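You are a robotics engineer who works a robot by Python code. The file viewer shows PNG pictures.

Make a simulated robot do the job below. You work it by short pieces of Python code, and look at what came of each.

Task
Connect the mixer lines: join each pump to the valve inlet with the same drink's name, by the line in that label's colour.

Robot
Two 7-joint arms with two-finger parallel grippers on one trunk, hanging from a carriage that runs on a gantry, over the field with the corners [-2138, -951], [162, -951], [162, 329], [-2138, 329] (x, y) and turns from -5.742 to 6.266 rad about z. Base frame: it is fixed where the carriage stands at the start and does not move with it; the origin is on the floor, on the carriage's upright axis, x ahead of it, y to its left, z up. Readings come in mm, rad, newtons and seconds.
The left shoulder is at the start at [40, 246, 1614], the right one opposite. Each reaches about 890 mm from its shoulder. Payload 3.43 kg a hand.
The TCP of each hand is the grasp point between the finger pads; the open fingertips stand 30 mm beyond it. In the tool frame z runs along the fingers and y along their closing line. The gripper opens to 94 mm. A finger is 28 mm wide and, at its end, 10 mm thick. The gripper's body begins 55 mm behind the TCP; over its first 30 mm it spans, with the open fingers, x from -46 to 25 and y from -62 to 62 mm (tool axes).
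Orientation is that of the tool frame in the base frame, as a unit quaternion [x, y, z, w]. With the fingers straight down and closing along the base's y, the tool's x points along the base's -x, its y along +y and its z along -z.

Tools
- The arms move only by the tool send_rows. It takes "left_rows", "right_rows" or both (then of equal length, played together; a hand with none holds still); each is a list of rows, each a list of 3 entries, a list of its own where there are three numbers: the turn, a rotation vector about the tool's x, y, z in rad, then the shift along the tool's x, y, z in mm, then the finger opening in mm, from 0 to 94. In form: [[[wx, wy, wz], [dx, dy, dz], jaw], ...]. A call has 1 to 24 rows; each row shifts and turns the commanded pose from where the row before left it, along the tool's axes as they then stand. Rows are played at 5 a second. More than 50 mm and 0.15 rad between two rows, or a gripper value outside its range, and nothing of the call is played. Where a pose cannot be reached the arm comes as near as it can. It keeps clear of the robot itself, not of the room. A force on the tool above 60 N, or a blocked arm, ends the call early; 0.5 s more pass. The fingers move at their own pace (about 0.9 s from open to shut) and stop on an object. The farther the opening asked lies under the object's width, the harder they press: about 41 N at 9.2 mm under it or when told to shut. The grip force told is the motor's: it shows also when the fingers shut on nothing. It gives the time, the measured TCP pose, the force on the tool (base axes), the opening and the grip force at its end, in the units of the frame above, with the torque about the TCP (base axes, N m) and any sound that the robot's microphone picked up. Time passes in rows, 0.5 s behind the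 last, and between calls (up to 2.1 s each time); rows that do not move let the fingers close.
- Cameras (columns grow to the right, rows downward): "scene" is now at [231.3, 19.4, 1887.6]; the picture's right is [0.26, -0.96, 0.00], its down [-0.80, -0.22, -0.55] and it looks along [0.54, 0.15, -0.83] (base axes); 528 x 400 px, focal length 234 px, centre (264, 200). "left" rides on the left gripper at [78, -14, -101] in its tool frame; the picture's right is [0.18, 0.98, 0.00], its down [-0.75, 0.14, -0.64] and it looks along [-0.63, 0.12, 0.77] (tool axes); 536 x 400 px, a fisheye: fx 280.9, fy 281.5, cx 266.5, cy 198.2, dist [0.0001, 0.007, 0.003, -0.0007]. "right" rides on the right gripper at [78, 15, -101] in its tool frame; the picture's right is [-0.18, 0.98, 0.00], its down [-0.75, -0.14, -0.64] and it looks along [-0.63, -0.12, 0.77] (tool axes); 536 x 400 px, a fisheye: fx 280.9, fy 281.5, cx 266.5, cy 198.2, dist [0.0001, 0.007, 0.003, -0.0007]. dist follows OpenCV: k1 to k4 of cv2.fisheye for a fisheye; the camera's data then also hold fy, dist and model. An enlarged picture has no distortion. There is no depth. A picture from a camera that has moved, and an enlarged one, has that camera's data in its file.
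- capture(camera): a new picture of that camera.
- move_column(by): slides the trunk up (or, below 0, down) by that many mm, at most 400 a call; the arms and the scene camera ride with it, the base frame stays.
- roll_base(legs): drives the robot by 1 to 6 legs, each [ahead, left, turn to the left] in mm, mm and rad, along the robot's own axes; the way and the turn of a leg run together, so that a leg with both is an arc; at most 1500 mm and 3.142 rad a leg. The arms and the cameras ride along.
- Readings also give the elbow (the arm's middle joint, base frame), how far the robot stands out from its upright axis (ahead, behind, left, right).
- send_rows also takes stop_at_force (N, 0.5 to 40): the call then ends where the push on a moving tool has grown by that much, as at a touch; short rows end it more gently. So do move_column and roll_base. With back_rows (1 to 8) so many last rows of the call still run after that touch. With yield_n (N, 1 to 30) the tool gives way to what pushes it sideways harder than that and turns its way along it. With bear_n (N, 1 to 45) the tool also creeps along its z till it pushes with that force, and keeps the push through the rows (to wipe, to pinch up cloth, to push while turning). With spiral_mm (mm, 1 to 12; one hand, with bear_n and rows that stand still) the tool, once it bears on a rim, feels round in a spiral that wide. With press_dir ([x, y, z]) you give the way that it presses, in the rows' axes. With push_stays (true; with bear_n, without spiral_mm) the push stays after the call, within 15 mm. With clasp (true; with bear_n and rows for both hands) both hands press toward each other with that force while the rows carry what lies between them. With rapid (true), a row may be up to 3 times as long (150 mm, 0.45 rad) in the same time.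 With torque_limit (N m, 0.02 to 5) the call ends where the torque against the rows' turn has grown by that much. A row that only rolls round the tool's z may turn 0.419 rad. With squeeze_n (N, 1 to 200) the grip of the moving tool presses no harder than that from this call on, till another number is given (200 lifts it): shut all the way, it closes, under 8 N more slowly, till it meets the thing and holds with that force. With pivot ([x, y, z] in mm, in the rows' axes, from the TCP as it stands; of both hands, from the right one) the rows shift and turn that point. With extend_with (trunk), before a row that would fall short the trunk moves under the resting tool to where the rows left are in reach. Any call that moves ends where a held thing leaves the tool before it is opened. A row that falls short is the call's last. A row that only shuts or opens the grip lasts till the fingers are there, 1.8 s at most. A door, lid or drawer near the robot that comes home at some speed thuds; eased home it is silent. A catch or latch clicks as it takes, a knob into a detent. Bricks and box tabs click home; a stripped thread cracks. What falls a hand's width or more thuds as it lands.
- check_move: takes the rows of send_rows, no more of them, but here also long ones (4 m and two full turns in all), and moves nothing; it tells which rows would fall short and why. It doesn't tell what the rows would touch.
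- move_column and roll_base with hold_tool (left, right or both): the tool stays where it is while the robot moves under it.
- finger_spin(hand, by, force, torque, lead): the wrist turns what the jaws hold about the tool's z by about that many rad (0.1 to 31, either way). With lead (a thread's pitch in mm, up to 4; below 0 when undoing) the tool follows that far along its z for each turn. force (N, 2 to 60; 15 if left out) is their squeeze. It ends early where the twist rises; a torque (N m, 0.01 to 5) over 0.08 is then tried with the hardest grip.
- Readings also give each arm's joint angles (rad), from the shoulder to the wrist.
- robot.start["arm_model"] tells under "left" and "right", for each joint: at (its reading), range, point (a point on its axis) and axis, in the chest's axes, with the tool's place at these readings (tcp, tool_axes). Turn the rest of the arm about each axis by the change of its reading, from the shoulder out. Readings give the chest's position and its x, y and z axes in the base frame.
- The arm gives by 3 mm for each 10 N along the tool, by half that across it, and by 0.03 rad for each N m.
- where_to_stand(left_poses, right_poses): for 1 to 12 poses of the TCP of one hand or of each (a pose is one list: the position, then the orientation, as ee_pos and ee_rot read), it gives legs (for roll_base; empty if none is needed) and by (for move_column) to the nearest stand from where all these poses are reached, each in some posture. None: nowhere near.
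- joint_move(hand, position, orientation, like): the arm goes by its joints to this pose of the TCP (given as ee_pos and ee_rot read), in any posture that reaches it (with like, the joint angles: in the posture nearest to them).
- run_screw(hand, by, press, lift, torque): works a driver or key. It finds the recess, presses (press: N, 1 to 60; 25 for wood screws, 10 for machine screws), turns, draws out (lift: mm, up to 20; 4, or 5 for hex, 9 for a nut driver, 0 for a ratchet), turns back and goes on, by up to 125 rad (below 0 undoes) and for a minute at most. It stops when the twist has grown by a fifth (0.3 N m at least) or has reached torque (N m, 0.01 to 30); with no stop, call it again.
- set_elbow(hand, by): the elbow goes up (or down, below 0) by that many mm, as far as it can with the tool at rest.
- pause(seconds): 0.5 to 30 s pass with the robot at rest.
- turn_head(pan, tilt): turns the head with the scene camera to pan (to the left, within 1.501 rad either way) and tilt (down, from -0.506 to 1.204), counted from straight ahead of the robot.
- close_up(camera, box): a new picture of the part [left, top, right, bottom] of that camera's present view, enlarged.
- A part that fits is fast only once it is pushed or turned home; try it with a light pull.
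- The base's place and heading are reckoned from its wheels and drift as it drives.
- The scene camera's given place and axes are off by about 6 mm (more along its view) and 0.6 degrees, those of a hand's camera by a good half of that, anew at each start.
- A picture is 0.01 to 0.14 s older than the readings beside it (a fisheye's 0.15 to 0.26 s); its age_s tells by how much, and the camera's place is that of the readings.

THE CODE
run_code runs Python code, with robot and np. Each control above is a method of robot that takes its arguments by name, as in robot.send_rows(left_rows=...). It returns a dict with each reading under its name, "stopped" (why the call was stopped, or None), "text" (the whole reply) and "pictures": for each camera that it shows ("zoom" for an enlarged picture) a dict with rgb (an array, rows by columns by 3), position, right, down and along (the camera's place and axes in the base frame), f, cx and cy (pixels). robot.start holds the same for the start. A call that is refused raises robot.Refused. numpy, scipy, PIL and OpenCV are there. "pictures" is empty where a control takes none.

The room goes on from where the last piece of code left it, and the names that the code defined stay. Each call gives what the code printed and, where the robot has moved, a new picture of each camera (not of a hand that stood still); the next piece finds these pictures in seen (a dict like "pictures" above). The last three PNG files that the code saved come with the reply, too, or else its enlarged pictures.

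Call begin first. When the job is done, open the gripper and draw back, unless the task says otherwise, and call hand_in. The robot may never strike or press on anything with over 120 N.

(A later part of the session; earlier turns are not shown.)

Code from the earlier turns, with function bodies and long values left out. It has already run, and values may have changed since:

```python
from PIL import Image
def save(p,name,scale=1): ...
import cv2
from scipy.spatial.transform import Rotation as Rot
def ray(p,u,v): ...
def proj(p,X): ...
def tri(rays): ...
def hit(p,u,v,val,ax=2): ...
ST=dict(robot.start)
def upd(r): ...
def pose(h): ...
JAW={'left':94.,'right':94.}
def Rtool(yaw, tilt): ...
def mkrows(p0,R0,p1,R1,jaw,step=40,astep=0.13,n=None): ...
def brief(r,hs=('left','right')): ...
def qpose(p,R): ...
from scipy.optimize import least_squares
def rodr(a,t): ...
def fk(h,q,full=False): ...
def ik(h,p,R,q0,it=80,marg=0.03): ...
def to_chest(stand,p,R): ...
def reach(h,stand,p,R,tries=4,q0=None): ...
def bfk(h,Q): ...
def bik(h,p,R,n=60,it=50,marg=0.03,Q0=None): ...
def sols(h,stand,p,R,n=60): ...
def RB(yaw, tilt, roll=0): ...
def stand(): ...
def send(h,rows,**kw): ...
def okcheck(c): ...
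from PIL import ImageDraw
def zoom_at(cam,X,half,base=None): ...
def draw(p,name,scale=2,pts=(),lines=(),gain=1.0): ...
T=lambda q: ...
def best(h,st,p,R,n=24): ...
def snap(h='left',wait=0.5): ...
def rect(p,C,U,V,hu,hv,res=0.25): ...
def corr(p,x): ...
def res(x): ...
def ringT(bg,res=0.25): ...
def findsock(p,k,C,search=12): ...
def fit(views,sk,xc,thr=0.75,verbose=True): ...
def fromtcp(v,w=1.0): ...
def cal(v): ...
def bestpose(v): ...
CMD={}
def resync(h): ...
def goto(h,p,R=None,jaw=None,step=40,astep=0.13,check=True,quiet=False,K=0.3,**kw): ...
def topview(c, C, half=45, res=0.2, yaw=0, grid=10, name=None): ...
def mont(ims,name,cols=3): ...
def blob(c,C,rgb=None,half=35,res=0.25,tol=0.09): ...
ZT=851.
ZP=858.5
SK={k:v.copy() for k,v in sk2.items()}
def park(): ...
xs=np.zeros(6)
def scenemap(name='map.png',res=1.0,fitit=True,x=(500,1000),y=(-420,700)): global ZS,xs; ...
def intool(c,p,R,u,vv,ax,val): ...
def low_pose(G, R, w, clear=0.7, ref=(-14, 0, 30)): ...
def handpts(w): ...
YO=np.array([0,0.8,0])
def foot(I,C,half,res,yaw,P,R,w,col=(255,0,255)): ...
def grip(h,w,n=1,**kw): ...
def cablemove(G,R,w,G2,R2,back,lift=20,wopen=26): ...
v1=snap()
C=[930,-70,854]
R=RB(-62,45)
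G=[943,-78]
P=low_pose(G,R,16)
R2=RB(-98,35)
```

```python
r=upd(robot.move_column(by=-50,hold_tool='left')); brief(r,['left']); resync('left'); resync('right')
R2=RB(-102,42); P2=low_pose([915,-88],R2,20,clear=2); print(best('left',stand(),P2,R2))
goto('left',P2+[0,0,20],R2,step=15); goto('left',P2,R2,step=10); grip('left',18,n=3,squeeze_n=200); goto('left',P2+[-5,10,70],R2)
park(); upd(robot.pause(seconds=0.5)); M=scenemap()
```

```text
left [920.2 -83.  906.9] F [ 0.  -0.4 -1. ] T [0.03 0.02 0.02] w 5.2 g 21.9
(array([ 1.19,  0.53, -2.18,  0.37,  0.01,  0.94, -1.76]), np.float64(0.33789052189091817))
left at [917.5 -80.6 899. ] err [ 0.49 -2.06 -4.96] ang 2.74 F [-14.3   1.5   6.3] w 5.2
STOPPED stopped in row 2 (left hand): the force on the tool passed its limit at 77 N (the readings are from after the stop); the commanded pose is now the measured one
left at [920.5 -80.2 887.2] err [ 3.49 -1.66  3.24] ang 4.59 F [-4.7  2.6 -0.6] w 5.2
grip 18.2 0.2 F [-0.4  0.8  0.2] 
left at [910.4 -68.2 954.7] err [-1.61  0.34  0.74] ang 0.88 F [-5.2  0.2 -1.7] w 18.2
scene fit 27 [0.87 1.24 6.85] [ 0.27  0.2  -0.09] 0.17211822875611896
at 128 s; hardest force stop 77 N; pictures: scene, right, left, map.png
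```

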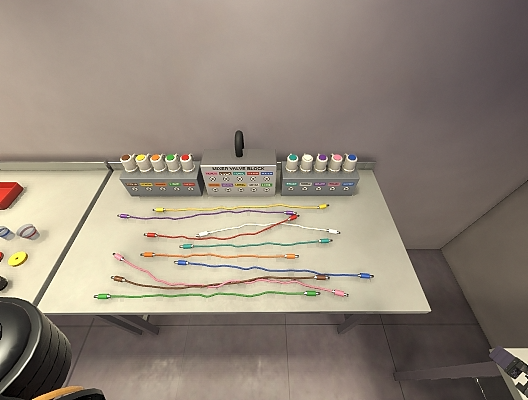

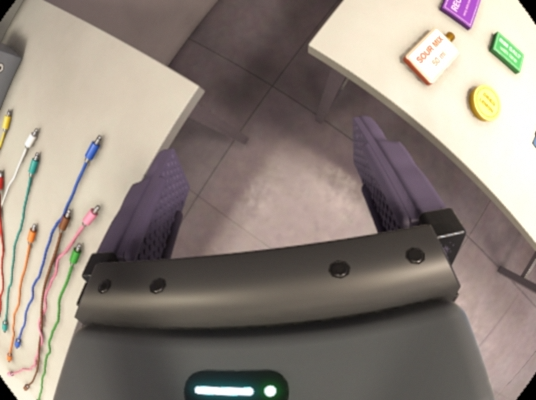

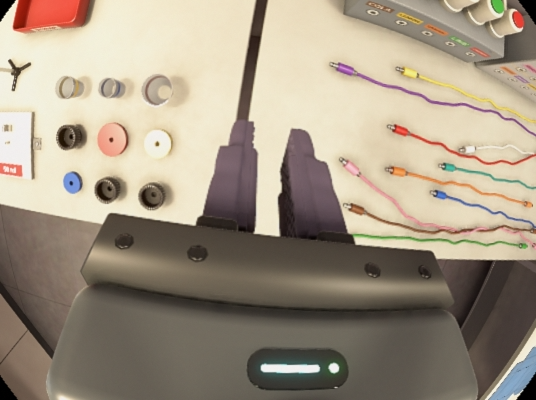

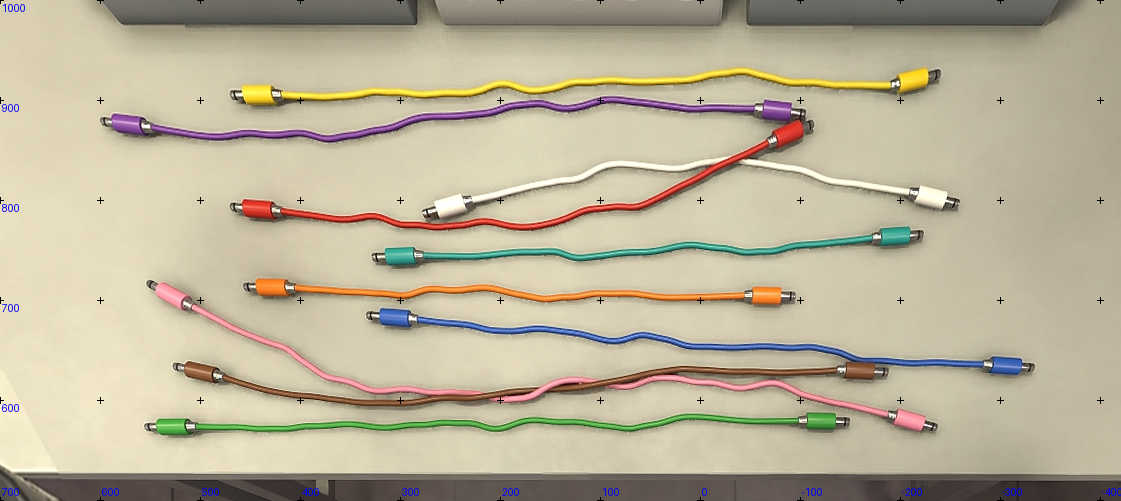

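```python
b=robot.capture(camera='scene')['pictures']['scene']; z=corr(zoom_at('scene',[1000,130,1000],150,b),xs)
BOX=[((977,-23,851),(1090,261,1028)),((1015,100,1028),(1130,140,1115)),((977,283,851),(1090,586,960)),((977,-349,851),(1090,-45,960)),((1000,295,960),(1100,572,1040)),((1000,-335,960),(1100,-58,1040)),((1120,-2000,0),(1300,2000,3000))]
def boxlines(lo,hi):
    c=lambda i,j,k:[(lo,hi)[i][0],(lo,hi)[j][1],(lo,hi)[k][2]]
    return [[c(0,0,0),c(0,1,0),c(0,1,1),c(0,0,1),c(0,0,0)],[c(0,0,1),c(1,0,1),c(1,1,1),c(0,1,1)]]
draw(z,'a.png',2,lines=sum([boxlines(*q) for q in BOX[:6]],[]))
def boxdist(X,extra=()):
    X=np.atleast_2d(X); return np.min([np.linalg.norm(np.maximum(0,np.maximum(np.array(lo)-X,X-np.array(hi))),axis=1) for lo,hi in list(BOX)+list(extra)],0)
def armclear(h,q,p,R,w):
    s=stand(); Rz=rodr([0,0,1],s[2]); _,_,P,A=fk(h,q,True); P=P@Rz.T+[s[0],s[1],s[3]]
    sph=[(p+R.apply([0,0,-125]),38),(p+R.apply([0,0,-150]),40),(P[5],62),(P[4],68),(P[3],70)]+[(P[4]+(P[3]-P[4])*t,52) for t in(.25,.5,.75)]
    X=np.array([a for a,_ in sph]); rad=np.array([b for _,b in sph])
    da=np.minimum(boxdist(X),np.where(X[:,0]>450,X[:,2]-ZT-20,999))-rad
    H=p+R.apply(handpts(w)); return da.min(),boxdist(H).min(),H[:,2].min()-ZT
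def pathclear(h,p0,R0,p1,R1,w):
    q=np.array(ST[h+'_joint angles'],float); rv=(R0.inv()*R1).as_rotvec()
    n=max(1,int(max(np.linalg.norm(p1-p0)/30,np.linalg.norm(rv)/0.12))); out=[]
    for t in np.arange(1,n+1)/n:
        p=p0+(p1-p0)*t; R=R0*Rot.from_rotvec(rv*t); pc,Rc=to_chest(stand(),p,R)
        q=bik(h,pc,Rc,Q0=[q],it=10)[0][0]; out.append(armclear(h,q,p,R,w))
    return np.min(out,0),q
_goto0=goto
def goto(h,p,R=None,jaw=None,touch=False,hand_min=2.0,**kw):
    p0,R0=CMD[h]; p=np.array(p,float); R=R0 if R is None else R
    w=max(ST[h+'_gripper_width'],jaw or 0); cl,q=pathclear(h,p0,R0,p,R,w)
    if cl[0]<5 or cl[1]<hand_min or cl[2]<-2: raise RuntimeError('clearance arm/hand/table %s'%cl)
    r=_goto0(h,p,R,jaw,**kw); F=np.linalg.norm(r[h+'_contact_force'])
    if not touch and (r.get('stopped') or F>6): raise RuntimeError('unexpected contact %.1f %s'%(F,r.get('stopped')))
    return r
R2=RB(-102,42); P2=low_pose([915,-88],R2,20,clear=2); q=best('left',stand(),P2,R2)[0]; print('the bad pose',armclear('left',q,P2,R2,5))
for P,R in(([950,171,921],RB(0,25)),([922,-205,884],RB(-80,25)),([905,430,884],RB(90,25))):
    q,mg=best('left',stand(),P,R); print(mg,None if q is None else armclear('left',q,np.array(P,float),R,20))
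```

```text
the bad pose (np.float64(-28.443297703459507), np.float64(0.0), np.float64(1.2999999999999545))
0.6085222265761225 (np.float64(42.07458999907108), np.float64(1.6331431292659317), np.float64(36.89411072453072))
-1 None
0.34097901083650317 (np.float64(34.37110946393325), np.float64(25.0), np.float64(-0.10588927546928062))
at 128 s; pictures: a.png
```

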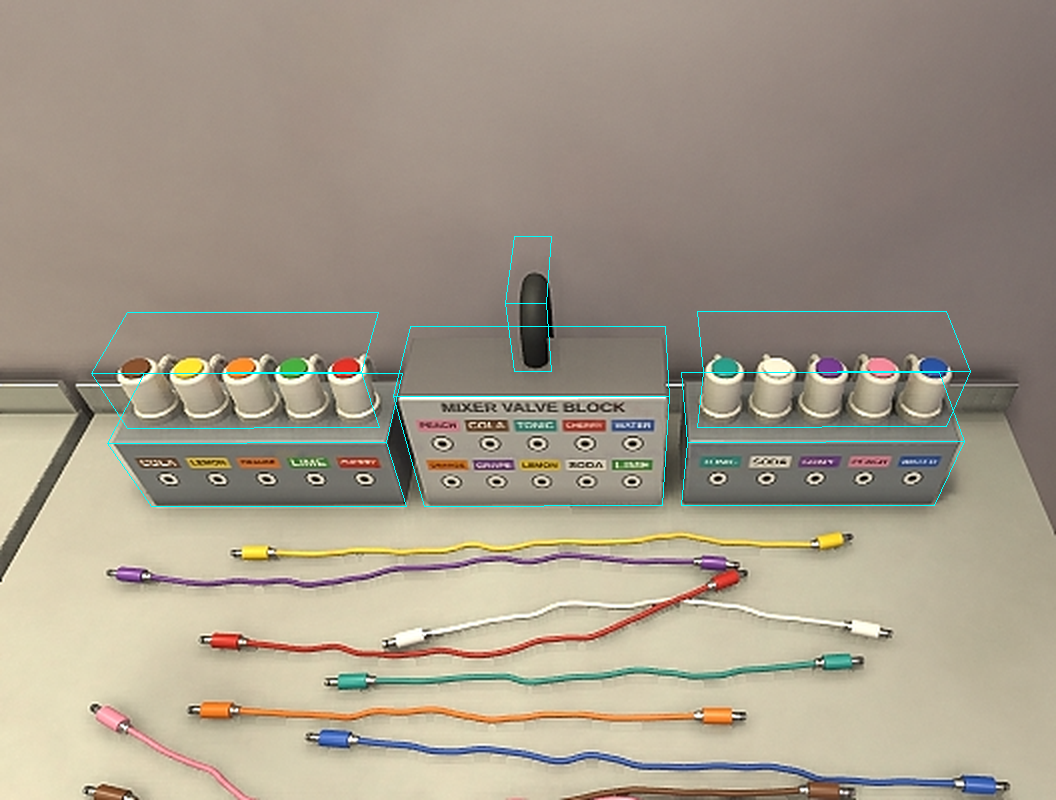

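```python
TILT=20
def fwd(yaw): return np.array([np.cos(np.radians(yaw)),np.sin(np.radians(yaw)),0])
def plugmodel(res):
    # masks in the plug frame (up = tip): body, nipple
    pass
def fitplug(c,C,yaw,half=36,res=0.25,dy=25,white=False):
    # fits a 28x15 rectangle by edge contrast in the flattened view; returns centre, heading, score
    f=fwd(yaw); rt=np.array([f[1],-f[0],0]); C=np.array([C[0],C[1],C[2] if len(C)>2 else ZP],float)
    im=rect(c,C,rt,-f,half+10,half+10,res); lab=cv2.GaussianBlur(cv2.cvtColor(im,cv2.COLOR_RGB2LAB).astype(np.float32),(0,0),1.2)
    lab[...,0]*=1.0 if white else 0.35
    from scipy.ndimage import map_coordinates as mc
    sv=np.linspace(-12,12,13); su=np.array([-6.5,-5.7,5.7,6.5]); d=1.1
    inn=np.r_[[(s*(7.6-d),t) for s in(1,-1) for t in sv],[(u,s*(14-d)) for s in(1,-1) for u in su for _ in range(2)]]
    out=np.r_[[(s*(7.6+d),t) for s in(1,-1) for t in sv],[(u,s*(14+d)) for s in(1,-1) for u in su for _ in range(2)]]
    def samp(X,pts):
        a=np.radians(X[:,2:3]); u=X[:,0:1]+pts[:,0]*np.cos(a)-pts[:,1]*np.sin(a); v=X[:,1:2]+pts[:,0]*np.sin(a)+pts[:,1]*np.cos(a)
        return np.stack([mc(lab[...,k],[(half+10-v)/res,(half+10+u)/res],order=1,mode='nearest') for k in range(3)],-1)
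    def score(X):
        I=samp(X,inn);O=samp(X,out); m=I.mean(1,keepdims=True)
        return (np.sqrt(np.linalg.norm(O-m,axis=2)+2)-np.sqrt(np.linalg.norm(I-m,axis=2)+2)+0.5*np.sqrt(np.linalg.norm(O-I,axis=2))).mean(1)
    X=np.array(np.meshgrid(np.arange(-8,8.1,1),np.arange(-8,8.1,1),np.arange(-dy,dy+1,4))).reshape(3,-1).T
    x=X[score(X).argmax()]
    for st in(0.4,0.12):
        X=x+np.array(np.meshgrid(*[np.arange(-3,4)*st]*2,np.arange(-3,4)*st*3)).reshape(3,-1).T; s=score(X); x=X[s.argmax()]
    return C+rt*x[0]+f*x[1],yaw+x[2],float(s.max())
def outline(I,C,half,res,yaw,Cp,yp,col=(0,255,0)):
    d=ImageDraw.Draw(I); f=fwd(yaw); rt=np.array([f[1],-f[0],0]); f2=fwd(yp); r2=np.array([f2[1],-f2[0],0])
    for poly in([(-7.6,-14),(7.6,-14),(7.6,14),(-7.6,14),(-7.6,-14)],[(-4,14),(-4,29),(4,29),(4,14)]):
        q=[Cp+r2*a+f2*b-C for a,b in poly]; d.line([((a@rt+half)/res,(half-a@f)/res) for a in q],fill=col)
    return I
def grasp_pose(C,yaw,tilt=None,front=12.0,clear=0.0):
    tilt=tilt or TILT; R=RB(yaw,tilt); f=fwd(yaw)
    P=np.array([C[0],C[1],0])+f*(front-R.apply([14,0,30])@f)-R.apply(YO); P[2]=850.3+clear-R.apply([-14,0,30])[2]; return P,R
G={}
def hover(C,yaw,w=30,white=False,hz=42,name='a.png',zc=None):
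    P,R=grasp_pose(C,yaw)
    p0=CMD['left'][0]
    if np.linalg.norm((P-p0)[:2])>80:
        if p0[2]<985: goto('left',[min(p0[0],900),p0[1],1000],quiet=True)
        goto('left',[min(P[0],890),P[1],1000],R,jaw=56,quiet=True,squeeze_n=200)
    goto('left',P+[0,0,hz]-fwd(yaw)*12,R,jaw=56,quiet=True,squeeze_n=200)
    v=snap(); c=cal(v); Cp,yp,s=fitplug(c,[C[0],C[1],zc or ZP],yaw,white=white); P,R=grasp_pose(Cp,yp)
    print('plug',Cp,round(yp,1),'score',round(s,2)); G.update(C=Cp,yaw=yp,w=w,view=c)
    I=topview(c,Cp,half=50,res=0.2,yaw=yp); outline(I,Cp,50,0.2,yp,Cp,yp); foot(I,Cp,50,0.2,yp,P,R,w); I.save(name)
hover([905,441],90)
```

```text
plug [903.   439.16 858.5 ] 90.6 score 7.48
at 134 s; pictures: scene, left, a.png
```

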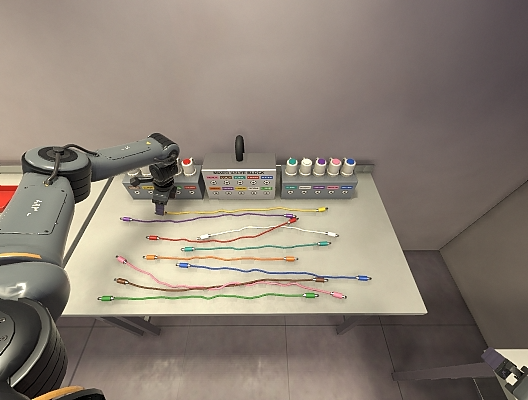

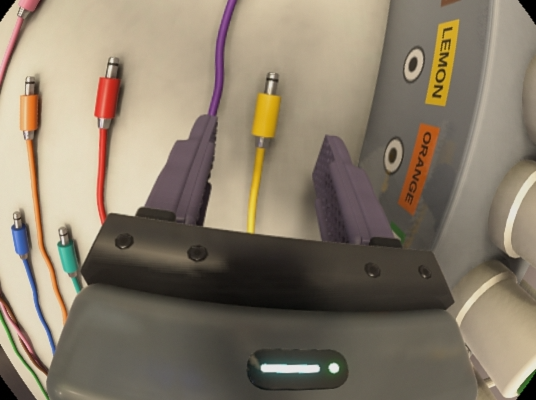

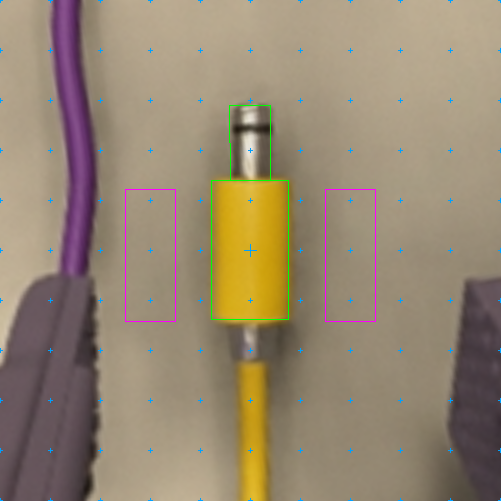

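```python
def descend(w=None):
    w=w or G['w']; P,R=grasp_pose(G['C'],G['yaw'])
    grip('left',w,squeeze_n=200)
    goto('left',P+[0,0,20],R,quiet=True)
    goto('left',P+[0,0,3],R,step=6,stop_at_force=4,quiet=True)
    v=snap(); p,Rr=bestpose(v); e=P+[0,0,3]-p
    Rc=CMD['left'][1]; dR=(Rr.inv()*R).as_rotvec()
    r=goto('left',CMD['left'][0]+0.8*e+[0,0,-3],Rc*Rot.from_rotvec(0.7*dR),step=3,stop_at_force=3,touch=True,K=0,quiet=True)
    v=snap(); p,Rr=bestpose(v); print('at grasp: err',p-P,'F',np.array(ST['left_contact_force'])); G['vg']=v
def close_lift(h=40):
    r=grip('left',0); v=snap(); G['pg'],G['Rg']=bestpose(v); G['vc']=v
    goto('left',CMD['left'][0]+[0,0,h],step=15)
descend(28); close_lift()
v=snap(); c=cal(v); p,R=bestpose(v)
Ct=G['Rg'].inv().apply(G['C']-G['pg']); print('plug in tool',Ct)
Cw=p+R.apply(Ct)
I1=outline(topview(cal(G['vc']),G['C'],half=40,yaw=90),G['C'],40,0.2,90,G['C'],G['yaw'])
I2=outline(topview(c,Cw,half=40,yaw=90),Cw,40,0.2,90,Cw,G['yaw']); mont([I1,I2],'a.png')
z=corr(zoom_at('scene',Cw,22),xs); draw(z,'b.png',1.5,pts=[Cw,Cw+[0,29,0]])
```

```text
grip 28.1 0.1 F [ 0.6 -0.2  0. ] 
at grasp: err [ 0.75 -0.53  0.26] F [-0.4  0.9  0.8]
grip 14.0 41.1 F [ 0.6 -0.6  0. ] 
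left at [903.1 429.1 924.5] err [1.37 0.63 1.59] ang 0.3 F [-0.1 -0.4 -0.6] w 14.0
plug in tool [ 2.04 -0.25 27.49]
at 142 s; pictures: scene, left, a.png, b.png
```

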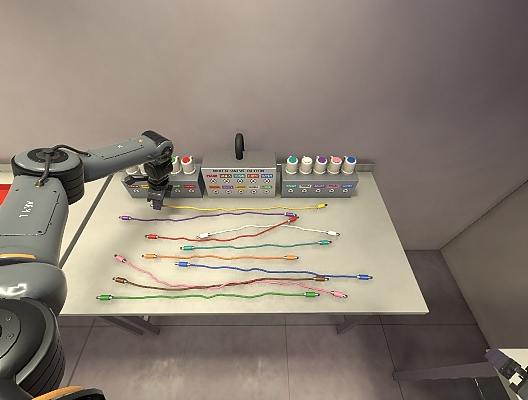

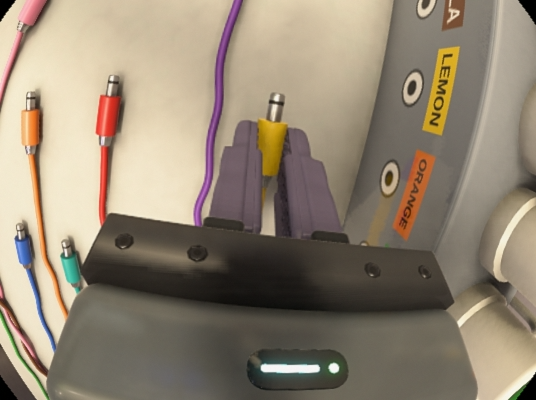

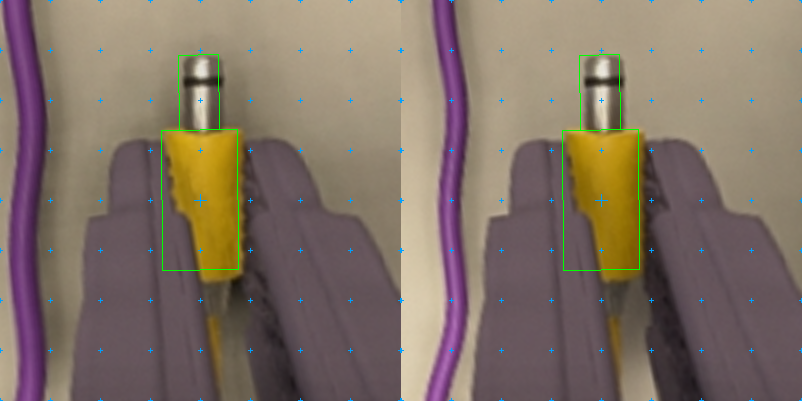

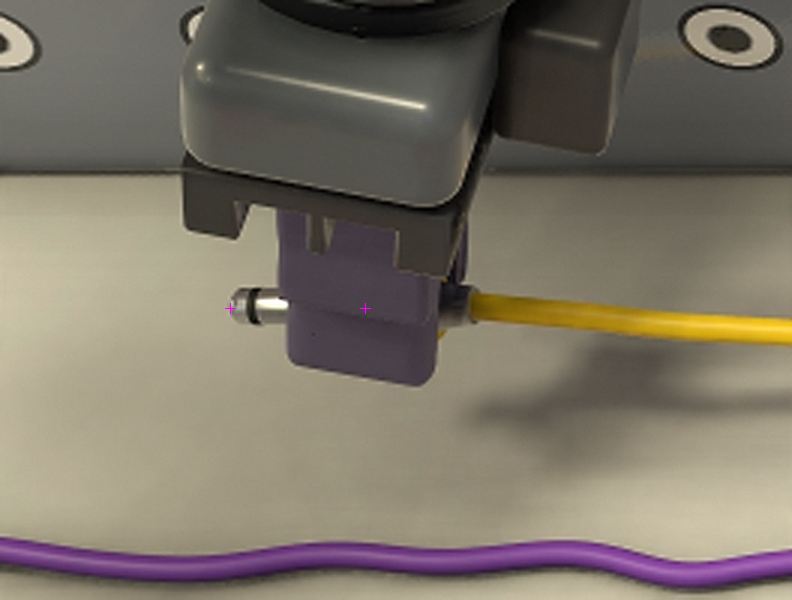

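```python
def inhand():
    Ct=G['Rg'].inv().apply(G['C']-G['pg']); Ct[1]=0.4
    ax=G['Rg'].inv().apply(fwd(G['yaw'])); ax[1]=0; ax/=np.linalg.norm(ax)
    G['Ct']=Ct; G['ax']=ax; G['tip']=Ct+29*ax
def ins_pose(S,gap):
    R=RB(0,TILT); return np.array(S)-[gap,0,0]-R.apply(G['tip']),R
def align(k,gap=12,n=2,name='a.png',side=False):
    S=SK[k].copy()
    for it in range(n+1):
        v=snap(); c=cal(v); p,R=bestpose(v); tip=p+R.apply(G['tip']); ax=R.apply(G['ax'])
        f=findsock(c,k,S,search=8); Sy=S[1]
        if f and f[1]>0.6: Sy=f[2][1]; print('  socket seen',f[2]-S,round(f[1],2),end='')
        e=np.array([S[0]-gap,Sy,S[2]])-tip; print('  tip err',-e,'axis yaw/pitch',np.degrees([ax[1],ax[2]]))
        if it==n or (abs(e[1])<0.5 and abs(e[2])<0.7 and it>0): break
        dR=(R.inv()*RB(0,TILT)).as_rotvec()
        goto('left',CMD['left'][0]+0.8*e,CMD['left'][1]*Rot.from_rotvec(0.5*dR),K=0,quiet=True)
    Cw=p+R.apply(G['Ct']); I=outline(topview(c,Cw+[20,0,0],half=45,res=0.18,yaw=0),Cw+[20,0,0],45,0.18,0,Cw,np.degrees(ax[1])); I.save(name); G['va']=v
inhand(); k='Plemon'
P,R=ins_pose(SK[k],12); print(P)
goto('left',[885,455,950],RB(45,TILT)); goto('left',P+[-25,0,10],R); goto('left',P,R,step=12)
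align(k)
```

```text
[925.3  489.82 925.72]
left at [886.2 456.3 949.4] err [ 1.2  1.3 -0.6] ang 0.43 F [ 0.1 -0.4 -0.3] w 14.0
left at [900.  490.4 935.6] err [-0.3   0.58 -0.12] ang 0.38 F [-0.2  0.7 -0.4] w 14.0
left at [925.4 490.8 926.7] err [0.1  0.98 0.98] ang 0.12 F [-0.4  0.1 -0.9] w 14.0
  socket seen [0.   1.13 3.83] 0.64  tip err [ 0.43 -0.79  0.88] axis yaw/pitch [0.   0.43]
  socket seen [0.   0.44 1.06] 0.63  tip err [ 0.17  0.25 -1.35] axis yaw/pitch [0.03 0.46]
  tip err [-0.54  0.01  0.58] axis yaw/pitch [0.01 0.43]
at 151 s; pictures: scene, left, a.png
```

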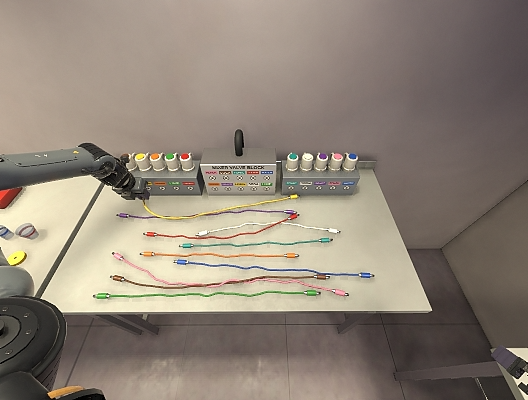

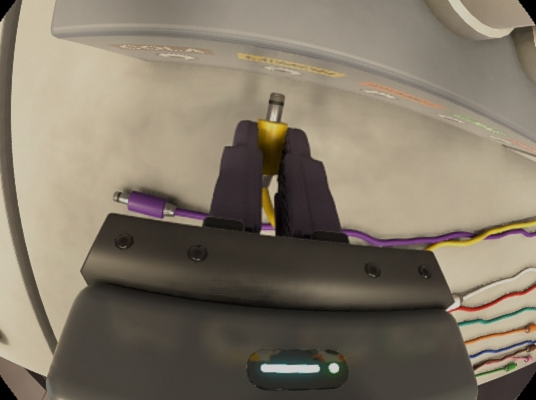

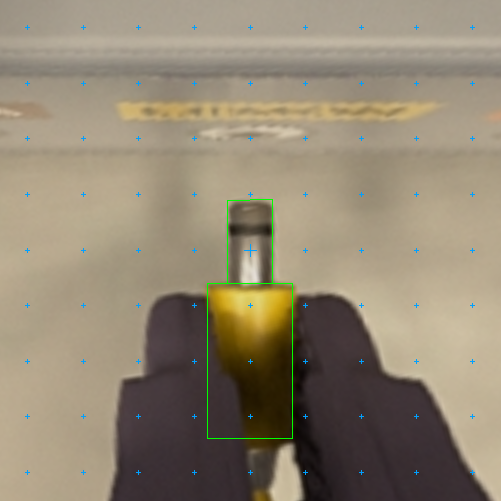

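```python
def tipnow():
    p,R=pose('left'); return p+R.apply(G['tip'])
def extra(r):
    keys=('time_s','left_','right_','trunk','robot x','stands','chest','head')
    return [l for l in r['text'].split('\n') if not l.startswith(keys)]
def pushx(d,step=2.0,**kw):
    p0,R0=CMD['left']; rows=mkrows(p0,R0,p0+[d,0,0],R0,JAW['left'],step=step)
    r=send('left',rows,**kw)
    if r.get('stopped') or kw.get('bear_n'): resync('left')
    else: CMD['left']=(p0+[d,0,0],R0)
    print('depth',tipnow()-SK[k],'F',np.array(r['left_contact_force']),'T',np.array(r['left_torque']),'w',r['left_gripper_width'],extra(r)); return r
r=pushx(26,stop_at_force=6)
v=snap(); save(v,'a.png',1.5)
```

```text
depth [10.51  0.    0.19] F [-1.9  0.9 -2.6] T [0.03 0.1  0.02] w 14.0 ["left joints allow a turn about the tool's z of: [1.92, -4.014]", 'stops so far: 1, the hardest at 77 N', "stopped in row 13 (left hand): the force on the tool changed by as much as was asked; the commanded pose now lies on the row's line, as far along as the tool got"]
at 156 s; pictures: scene, left, a.png
```

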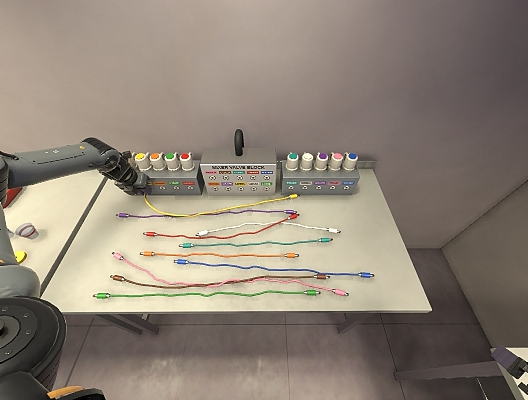

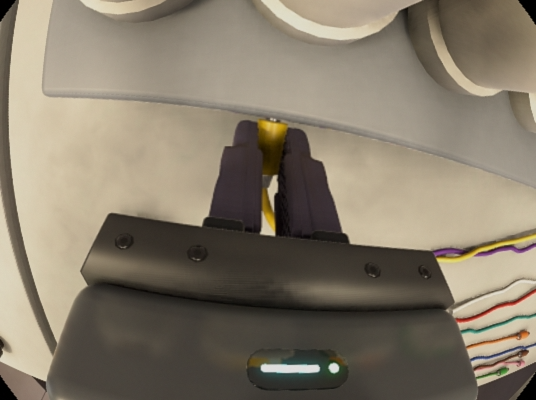

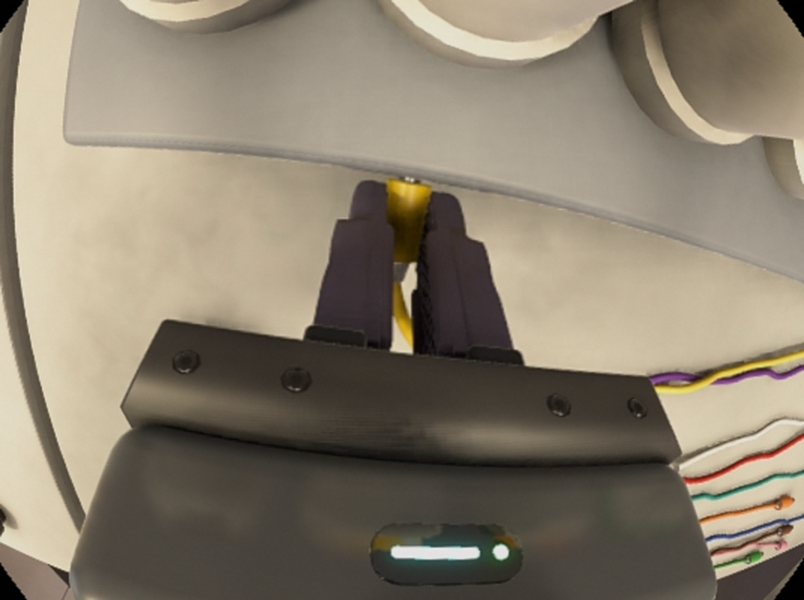

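```python
goto('left',CMD['left'][0]+[0,0,-0.5],K=0,touch=True,hand_min=-1,quiet=True)
r=pushx(8,step=1,stop_at_force=20)
v=snap(); brief(ST,['left']); save(v,'a.png',1.5)
```

```text
depth [14.86  0.86 -0.11] F [-9.1 -0.1  4. ] T [-0.01  0.1  -0.02] w 14.0 ["left joints allow a turn about the tool's z of: [1.92, -4.014]", 'heard: snap', 'stops so far: 1, the hardest at 77 N']
left [952.4 490.8 926. ] F [-8.9 -1.3  3.3] T [-0.01  0.14 -0.01] w 14.0 g 41.6
at 159 s; pictures: scene, left, a.png
```

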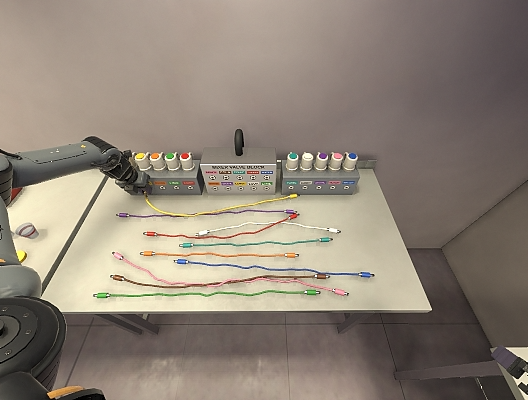

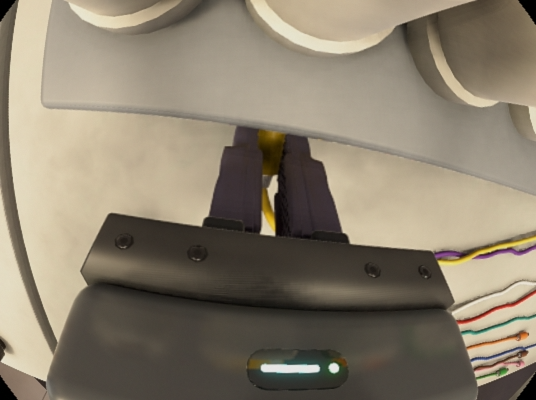

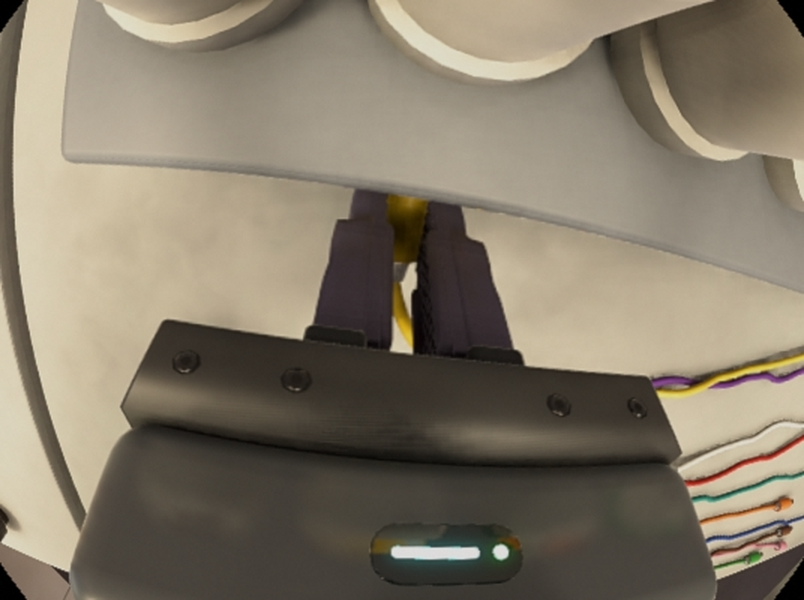

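```python
r=pushx(-3.5,step=1)
r=pushx(-2,step=1)
```

```text
depth [14.81  0.93 -0.11] F [-0.9  1.3 -2.4] T [-0.01  0.13  0.02] w 14.0 ["left joints allow a turn about the tool's z of: [1.92, -4.014]", 'stops so far: 1, the hardest at 77 N']
depth [14.91  0.93 -0.05] F [ 3.7  1.1 -5.1] T [0.   0.07 0.07] w 14.0 ["left joints allow a turn about the tool's z of: [1.92, -4.014]", 'stops so far: 1, the hardest at 77 N']
at 161 s; pictures: scene
```

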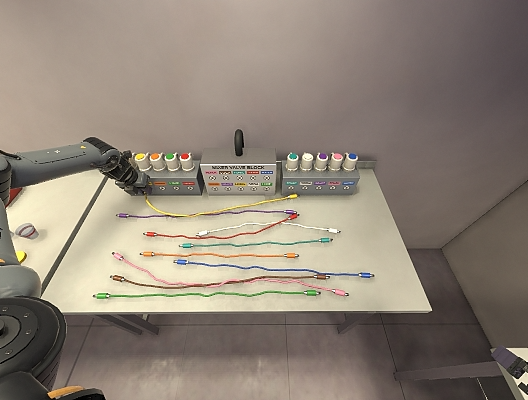

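```python
def release():
    grip('left',27,n=2); p0,R0=CMD['left']
    goto('left',p0+[-10,0,22],step=12,hand_min=-1,quiet=True); goto('left',p0+[-45,0,60],RB(0,TILT+10),jaw=50,quiet=True)
r=pushx(1.5,step=1); release()
v=snap(); z=zoom_at('left',SK[k]-[15,0,0],70,v); save(z,'a.png',1.2)
park(); upd(robot.pause(seconds=0.5)); M=scenemap()
```

```text
depth [14.91  0.93 -0.05] F [-2.6 -1.   1.8] T [0.03 0.02 0.02] w 14.0 ["left joints allow a turn about the tool's z of: [1.92, -4.014]", 'stops so far: 1, the hardest at 77 N']
grip 27.0 0.0 F [-0.5 -0.7  0.6] 
scene fit 26 [0.67 1.25 6.81] [ 0.26  0.21 -0.09] 0.1721476570914051
at 168 s; pictures: scene, left, a.png, map.png
```

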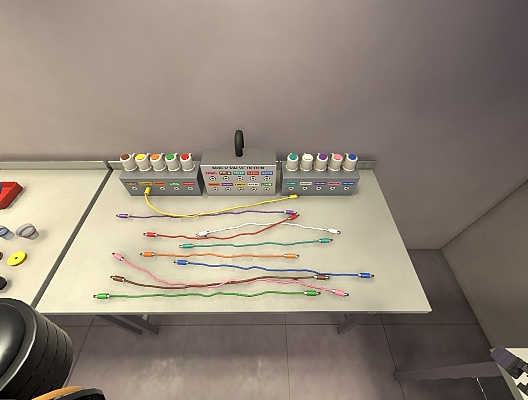

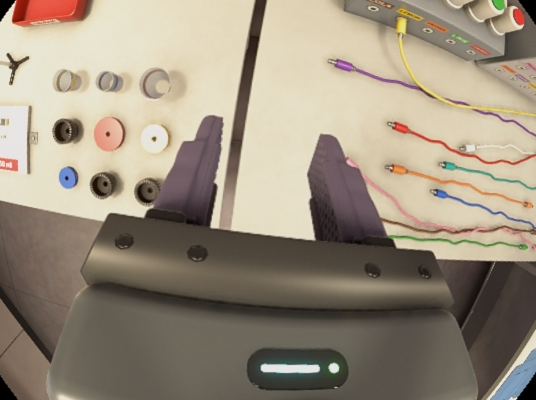

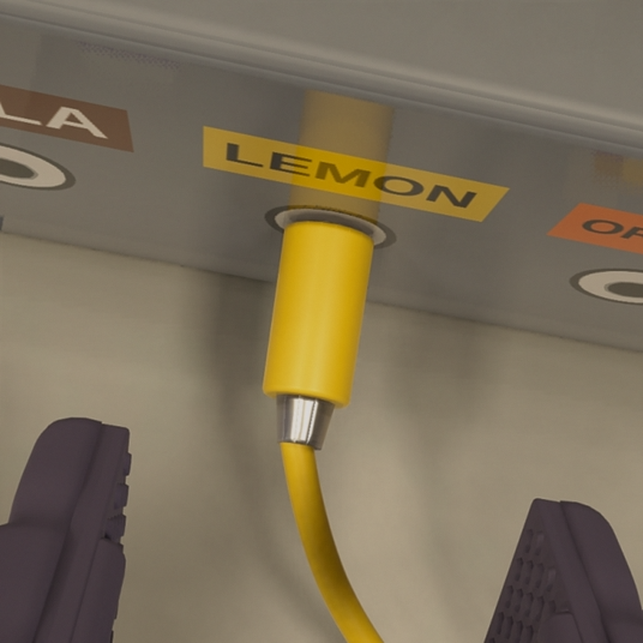

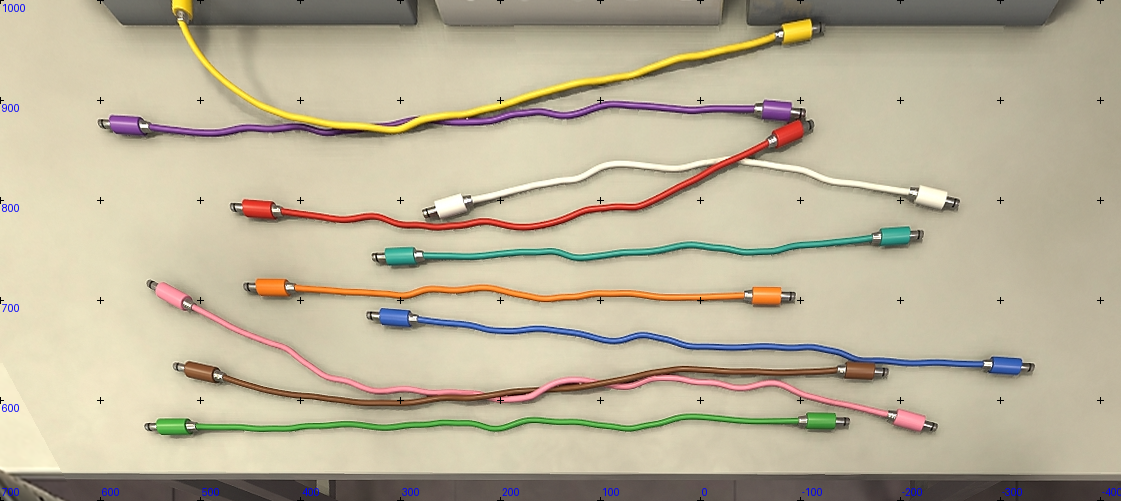

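```python
SK0={k:v.copy() for k,v in SK.items()}; BOX0=list(BOX); WT=np.zeros(3)
LM=[]
for k,C in list(SK0.items())+[('t%d'%i,np.array([977.1,y,986.])) for i,y in enumerate((190,119,50))]:
    Cc=C+[0,0,24]; z=corr(ZS[0 if C[1]>280 else 1 if C[1]>-30 else 2],xs)
    LM.append((Cc,rect(z,Cc,[0,-1,0],[0,0,-1],26,11,0.5)))
mont([t for _,t in LM],'a.png',5)
def wt(X,w):
    X=np.array(X,float); o=np.array([977,120,0.]); return (X-o)@rodr([0,0,1],w[2]).T+o+[w[0],w[1],0]
def localize(zs=None):
    global WT,SK,BOX
    if zs is None:
        b=robot.capture(camera='scene')['pictures']['scene']; zs=[zoom_at('scene',[977,y,930],62,b) for y in(435,120,-196)]
    for rep,srch in enumerate((30,8)):
        ob=[]
        for C,t in LM:
            z=corr(zs[0 if C[1]>280 else 1 if C[1]>-30 else 2],xs); Cw=wt(C,WT)
            im=rect(z,Cw,[0,-1,0],[0,0,-1],26+srch,11+srch,0.5); m=cv2.matchTemplate(im,t,cv2.TM_CCOEFF_NORMED); j,i=np.unravel_index(m.argmax(),m.shape)
            if m[j,i]<0.8 or min(i,j)<1 or i>m.shape[1]-2 or j>m.shape[0]-2: continue
            di=0.5*(m[j,i-1]-m[j,i+1])/(m[j,i-1]-2*m[j,i]+m[j,i+1]); dj=0.5*(m[j-1,i]-m[j+1,i])/(m[j-1,i]-2*m[j,i]+m[j+1,i])
            ob.append((z,C,proj(z,Cw+[0,-((i+di)*.5-srch),-((j+dj)*.5-srch)])[0]))
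        if len(ob)<4: print('localize: too few',len(ob)); return
        s=least_squares(lambda w:np.concatenate([proj(z,wt(C,w))[0]-uv for z,C,uv in ob]+[[(w[2]-WT[2])/0.02]]),WT,loss='cauchy',x_scale=[1,1,.003]); WT=s.x
    print('localized',len(ob),WT[:2],round(np.degrees(WT[2]),2),'med',np.median(np.abs(s.fun)).round(2))
    SK={k:wt(v,WT) for k,v in SK0.items()}
    BOX=[]
    for lo,hi in BOX0:
        m=np.array([lo[0],np.clip((lo[1]+hi[1])/2,-400,600),0]); d=wt(m,WT)-m; BOX.append((np.array(lo)+d,np.array(hi)+d))
localize()
for th in(-0.8,-1.0):
  for z in(1335,1380):
    st=(159,0,th,z)
    print(th,z,'ins',[round(float(best('left',st,[952,y,921],RB(0,20))[1]),2) for y in(-200,-150,-100,0,150,300,400,500)])
    for yaw in(90,-90):
        print('   ',yaw,[[round(float(best('left',st,[x,y,883],RB(yaw,20))[1]),2) for y in(-200,-100,100,300)] for x in(570,750,900)])
```

```text
localized 23 [-0.08 -0.06] 0.0 med 0.03
-0.8 1335 ins [0.67, 0.74, 0.57, 0.54, 0.64, 0.79, 0.95, 0.67]
    90 [[0.19, 0.26, 0.23, 0.29], [0.16, 0.22, 0.25, 0.37], [-1.0, 0.33, 0.22, 0.38]]
    -90 [[0.59, 0.39, 0.22, 0.44], [0.7, 0.74, 0.7, 0.73], [0.63, 0.63, 0.65, 0.45]]
-0.8 1380 ins [0.32, 0.76, 0.56, 0.63, 0.73, 0.89, 0.9, 0.47]
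    90 [[0.28, 0.28, 0.22, 0.4], [0.25, 0.25, 0.32, 0.47], [-1.0, 0.39, 0.36, 0.53]]
    -90 [[0.7, 0.51, 0.34, 0.55], [0.73, 0.81, 0.8, 0.78], [0.44, 0.72, 0.66, 0.56]]
-1.0 1335 ins [0.51, 0.47, 0.53, 0.59, 0.86, 0.76, 0.81, 0.23]
    90 [[0.3, 0.26, 0.22, 0.27], [0.22, 0.25, 0.2, 0.7], [0.39, 0.2, 0.21, 0.45]]
    -90 [[0.46, 0.27, 0.19, 0.52], [0.74, 0.71, 0.62, 0.73], [0.71, 0.75, 0.8, 0.91]]
-1.0 1380 ins [0.53, 0.62, 0.59, 0.69, 0.91, 0.87, 0.94, 0.25]
    90 [[0.31, 0.25, 0.35, 0.38], [0.27, 0.16, 0.36, 0.81], [-1.0, 0.38, 0.38, 0.58]]
    -90 [[0.57, 0.38, 0.31, 0.22], [0.79, 0.81, 0.72, 0.85], [0.68, 0.81, 0.76, 0.84]]
at 168 s; pictures: a.png
```

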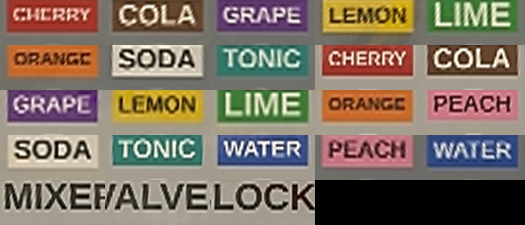

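```python
def park():
    p,R=CMD['left']; s=stand()
    if p[2]<1000: goto('left',[min(p[0],900),p[1],1030],quiet=True)
    goto('left',[690,s[1]+580,1230],RB(0,25),quiet=True)
def base_to(y,loc=True):
    s=stand(); th=ST['robot x, y, heading'][2]; d=rodr([0,0,1],th).T@np.array([158-s[0],y-s[1],0])
    dth=-0.81-th
    r=upd(robot.roll_base(legs=[[float(d[0]),float(d[1]),0.]]+([[0,0,float(dth)]] if abs(dth)>0.04 else []))); print('base',r['robot x, y, heading'],r['stopped'])
    upd(robot.pause(seconds=0.5)); resync('left'); resync('right')
    if loc: localize()
def scenemap(name='map.png',res=1.0,x=(500,1020),y=(-480,700)):
    b=robot.capture(camera='scene')['pictures']['scene']; Z=[]
    for C in([900,450,860],[900,130,860],[900,-220,860],[660,450,860],[660,130,860],[660,-220,860]):
        Z.append(zoom_at('scene',C,74 if C[0]>800 else 88,b))
    C=[(x[0]+x[1])/2,(y[0]+y[1])/2,857]; hu=(y[1]-y[0])/2; hv=(x[1]-x[0])/2
    M=rect(corr(b,xs),C,[0,-1,0],[-1,0,0],hu,hv,res)
    for z in Z[::-1]:
        zz=corr(z,xs); im=rect(zz,C,[0,-1,0],[-1,0,0],hu,hv,res); zz['rgb']=np.full_like(z['rgb'],255); m=rect(zz,C,[0,-1,0],[-1,0,0],hu,hv,res)[...,0]>254
        m=cv2.erode(m.astype(np.uint8),np.ones((5,5)))>0; M[m]=im[m]
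    I=Image.fromarray(M); d=ImageDraw.Draw(I)
    for X in range(int(np.ceil(x[0]/100))*100,x[1]+1,100):
        for Y in range(int(np.ceil(y[0]/100))*100,y[1]+1,100):
            u=(y[1]-Y)/res; v=(x[1]-X)/res; d.line([(u-3,v),(u+3,v)],fill=(0,0,0)); d.line([(u,v-3),(u,v+3)],fill=(0,0,0))
            if X==int(np.ceil(x[0]/100))*100: d.text((u+2,v-14),str(Y),fill=(0,0,255))
        d.text((2,(x[1]-X)/res+2),str(X),fill=(0,0,255))
    I.save(name)
base_to(-230)
hover(wt([802,-230,0],WT)[:2],-100,white=True,w=28)
```

```text
base [161.4, -228.8, -0.811] None
localized 23 [0.56 0.12] -0.0 med 0.14
plug [ 801.59 -228.81  858.5 ] -105.0 score 6.7
at 176 s; pictures: scene, right, left, a.png
```

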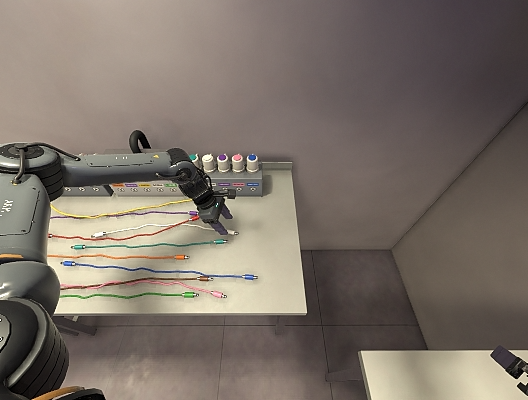

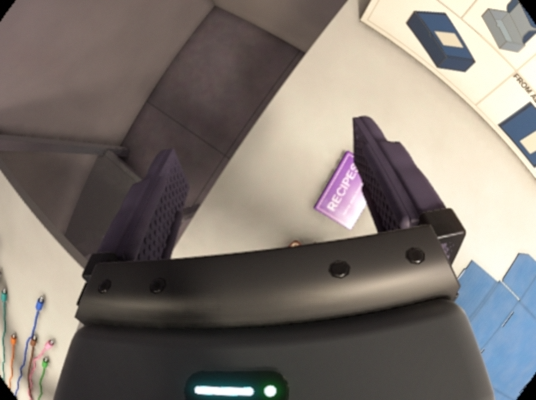

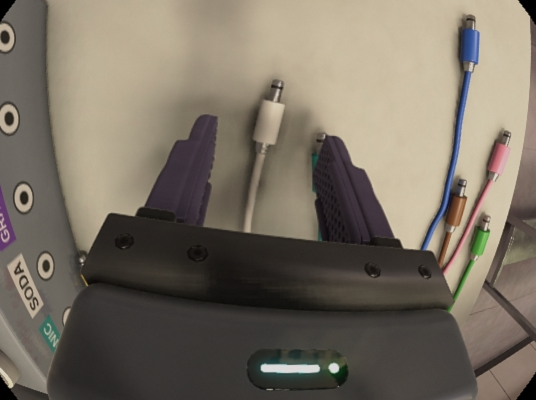

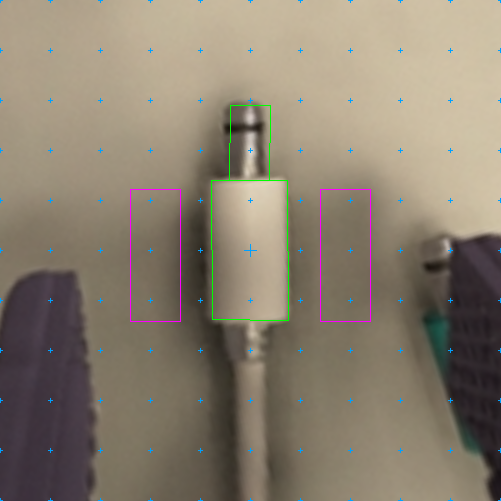

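```python
def putdown(C,yaw,h=8,w=28):
    P,R=grasp_pose(C,yaw,clear=0.8)
    goto('left',P+[0,0,h],R,step=20); goto('left',P,R,step=6,stop_at_force=4,touch=True,quiet=True)
    grip('left',w,n=2); goto('left',P+[0,0,45],R,quiet=True)
descend(28); close_lift(6)
putdown([800,-395],-92)
park(); upd(robot.pause(seconds=0.5)); scenemap()
```

```text
grip 27.9 0.1 F [-0.5  0.1  0.4] 
at grasp: err [-0.04  0.4   0.31] F [-0.4  0.3  0.2]
grip 13.9 41.7 F [-0.1 -0.7  0.4] 
left at [ 805.1 -216.4  890.6] err [0.26 1.05 0.84] ang 0.12 F [ 0.   0.2 -0.7] w 13.9
left at [ 801.7 -385.2  892.2] err [ 0.5  -1.58  0.12] ang 0.16 F [-0.5  0.  -0.4] w 13.9
grip 28.1 0.0 F [ 0.  -0.2  0.4] 
Traceback (most recent call last):
  File "code46", line 8, in <module>
    park(); upd(robot.pause(seconds=0.5)); scenemap()
    ~~~~^^
  File "code45", line 5, in park
    goto('left',[690,s[1]+580,1230],RB(0,25),quiet=True)
    ~~~~^^^^^^^^^^^^^^^^^^^^^^^^^^^^^^^^^^^^^^^^^^^^^^^^
  File "code36", line 28, in goto
    r=_goto0(h,p,R,jaw,**kw); F=np.linalg.norm(r[h+'_contact_force'])
  File "code24", line 17, in goto
    raise RuntimeError('check: '+c['text'])
RuntimeError: check: left hand would fall short: row 17, 18, 19 (row 17: joint 2, 5 at its end (1 is at the shoulder); short by 10.0 mm and 0.017 rad; another posture of the arm reaches the last pose; with extend_with the robot looks for a place from which the rows are in reach)
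at 188 s; pictures: scene, left
```

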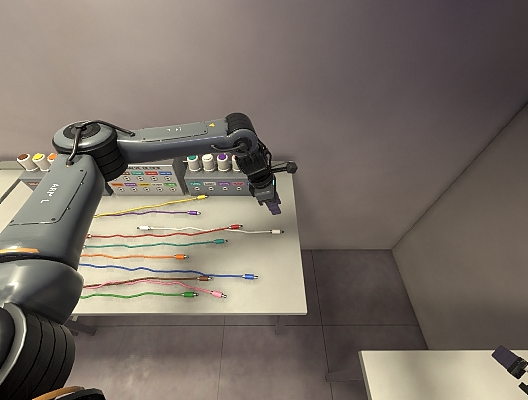

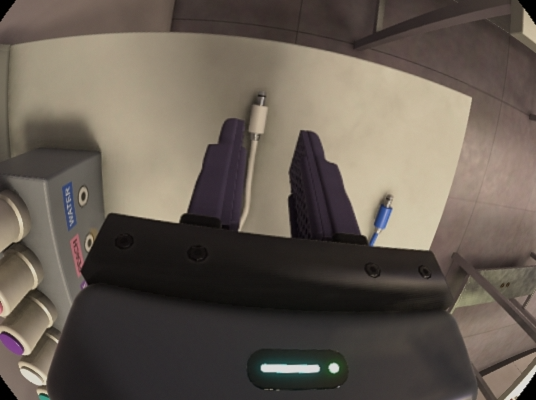

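```python
def park():
    p,R=CMD['left']; s=stand()
    if p[2]<1000: goto('left',[min(p[0],900),p[1],1030],quiet=True)
    goto('left',[760,s[1]+560,1170],RB(0,30),quiet=True)
park(); base_to(100); scenemap(); print(ST['left_joint angles'])
```

```text
base [158.2, 99.1, -0.807] None
localized 23 [ 0.09 -0.01] -0.0 med 0.06
[1.464, 2.508, -1.384, 1.559, -1.169, 0.145, -1.649]
at 195 s; pictures: scene, right, left, map.png
```

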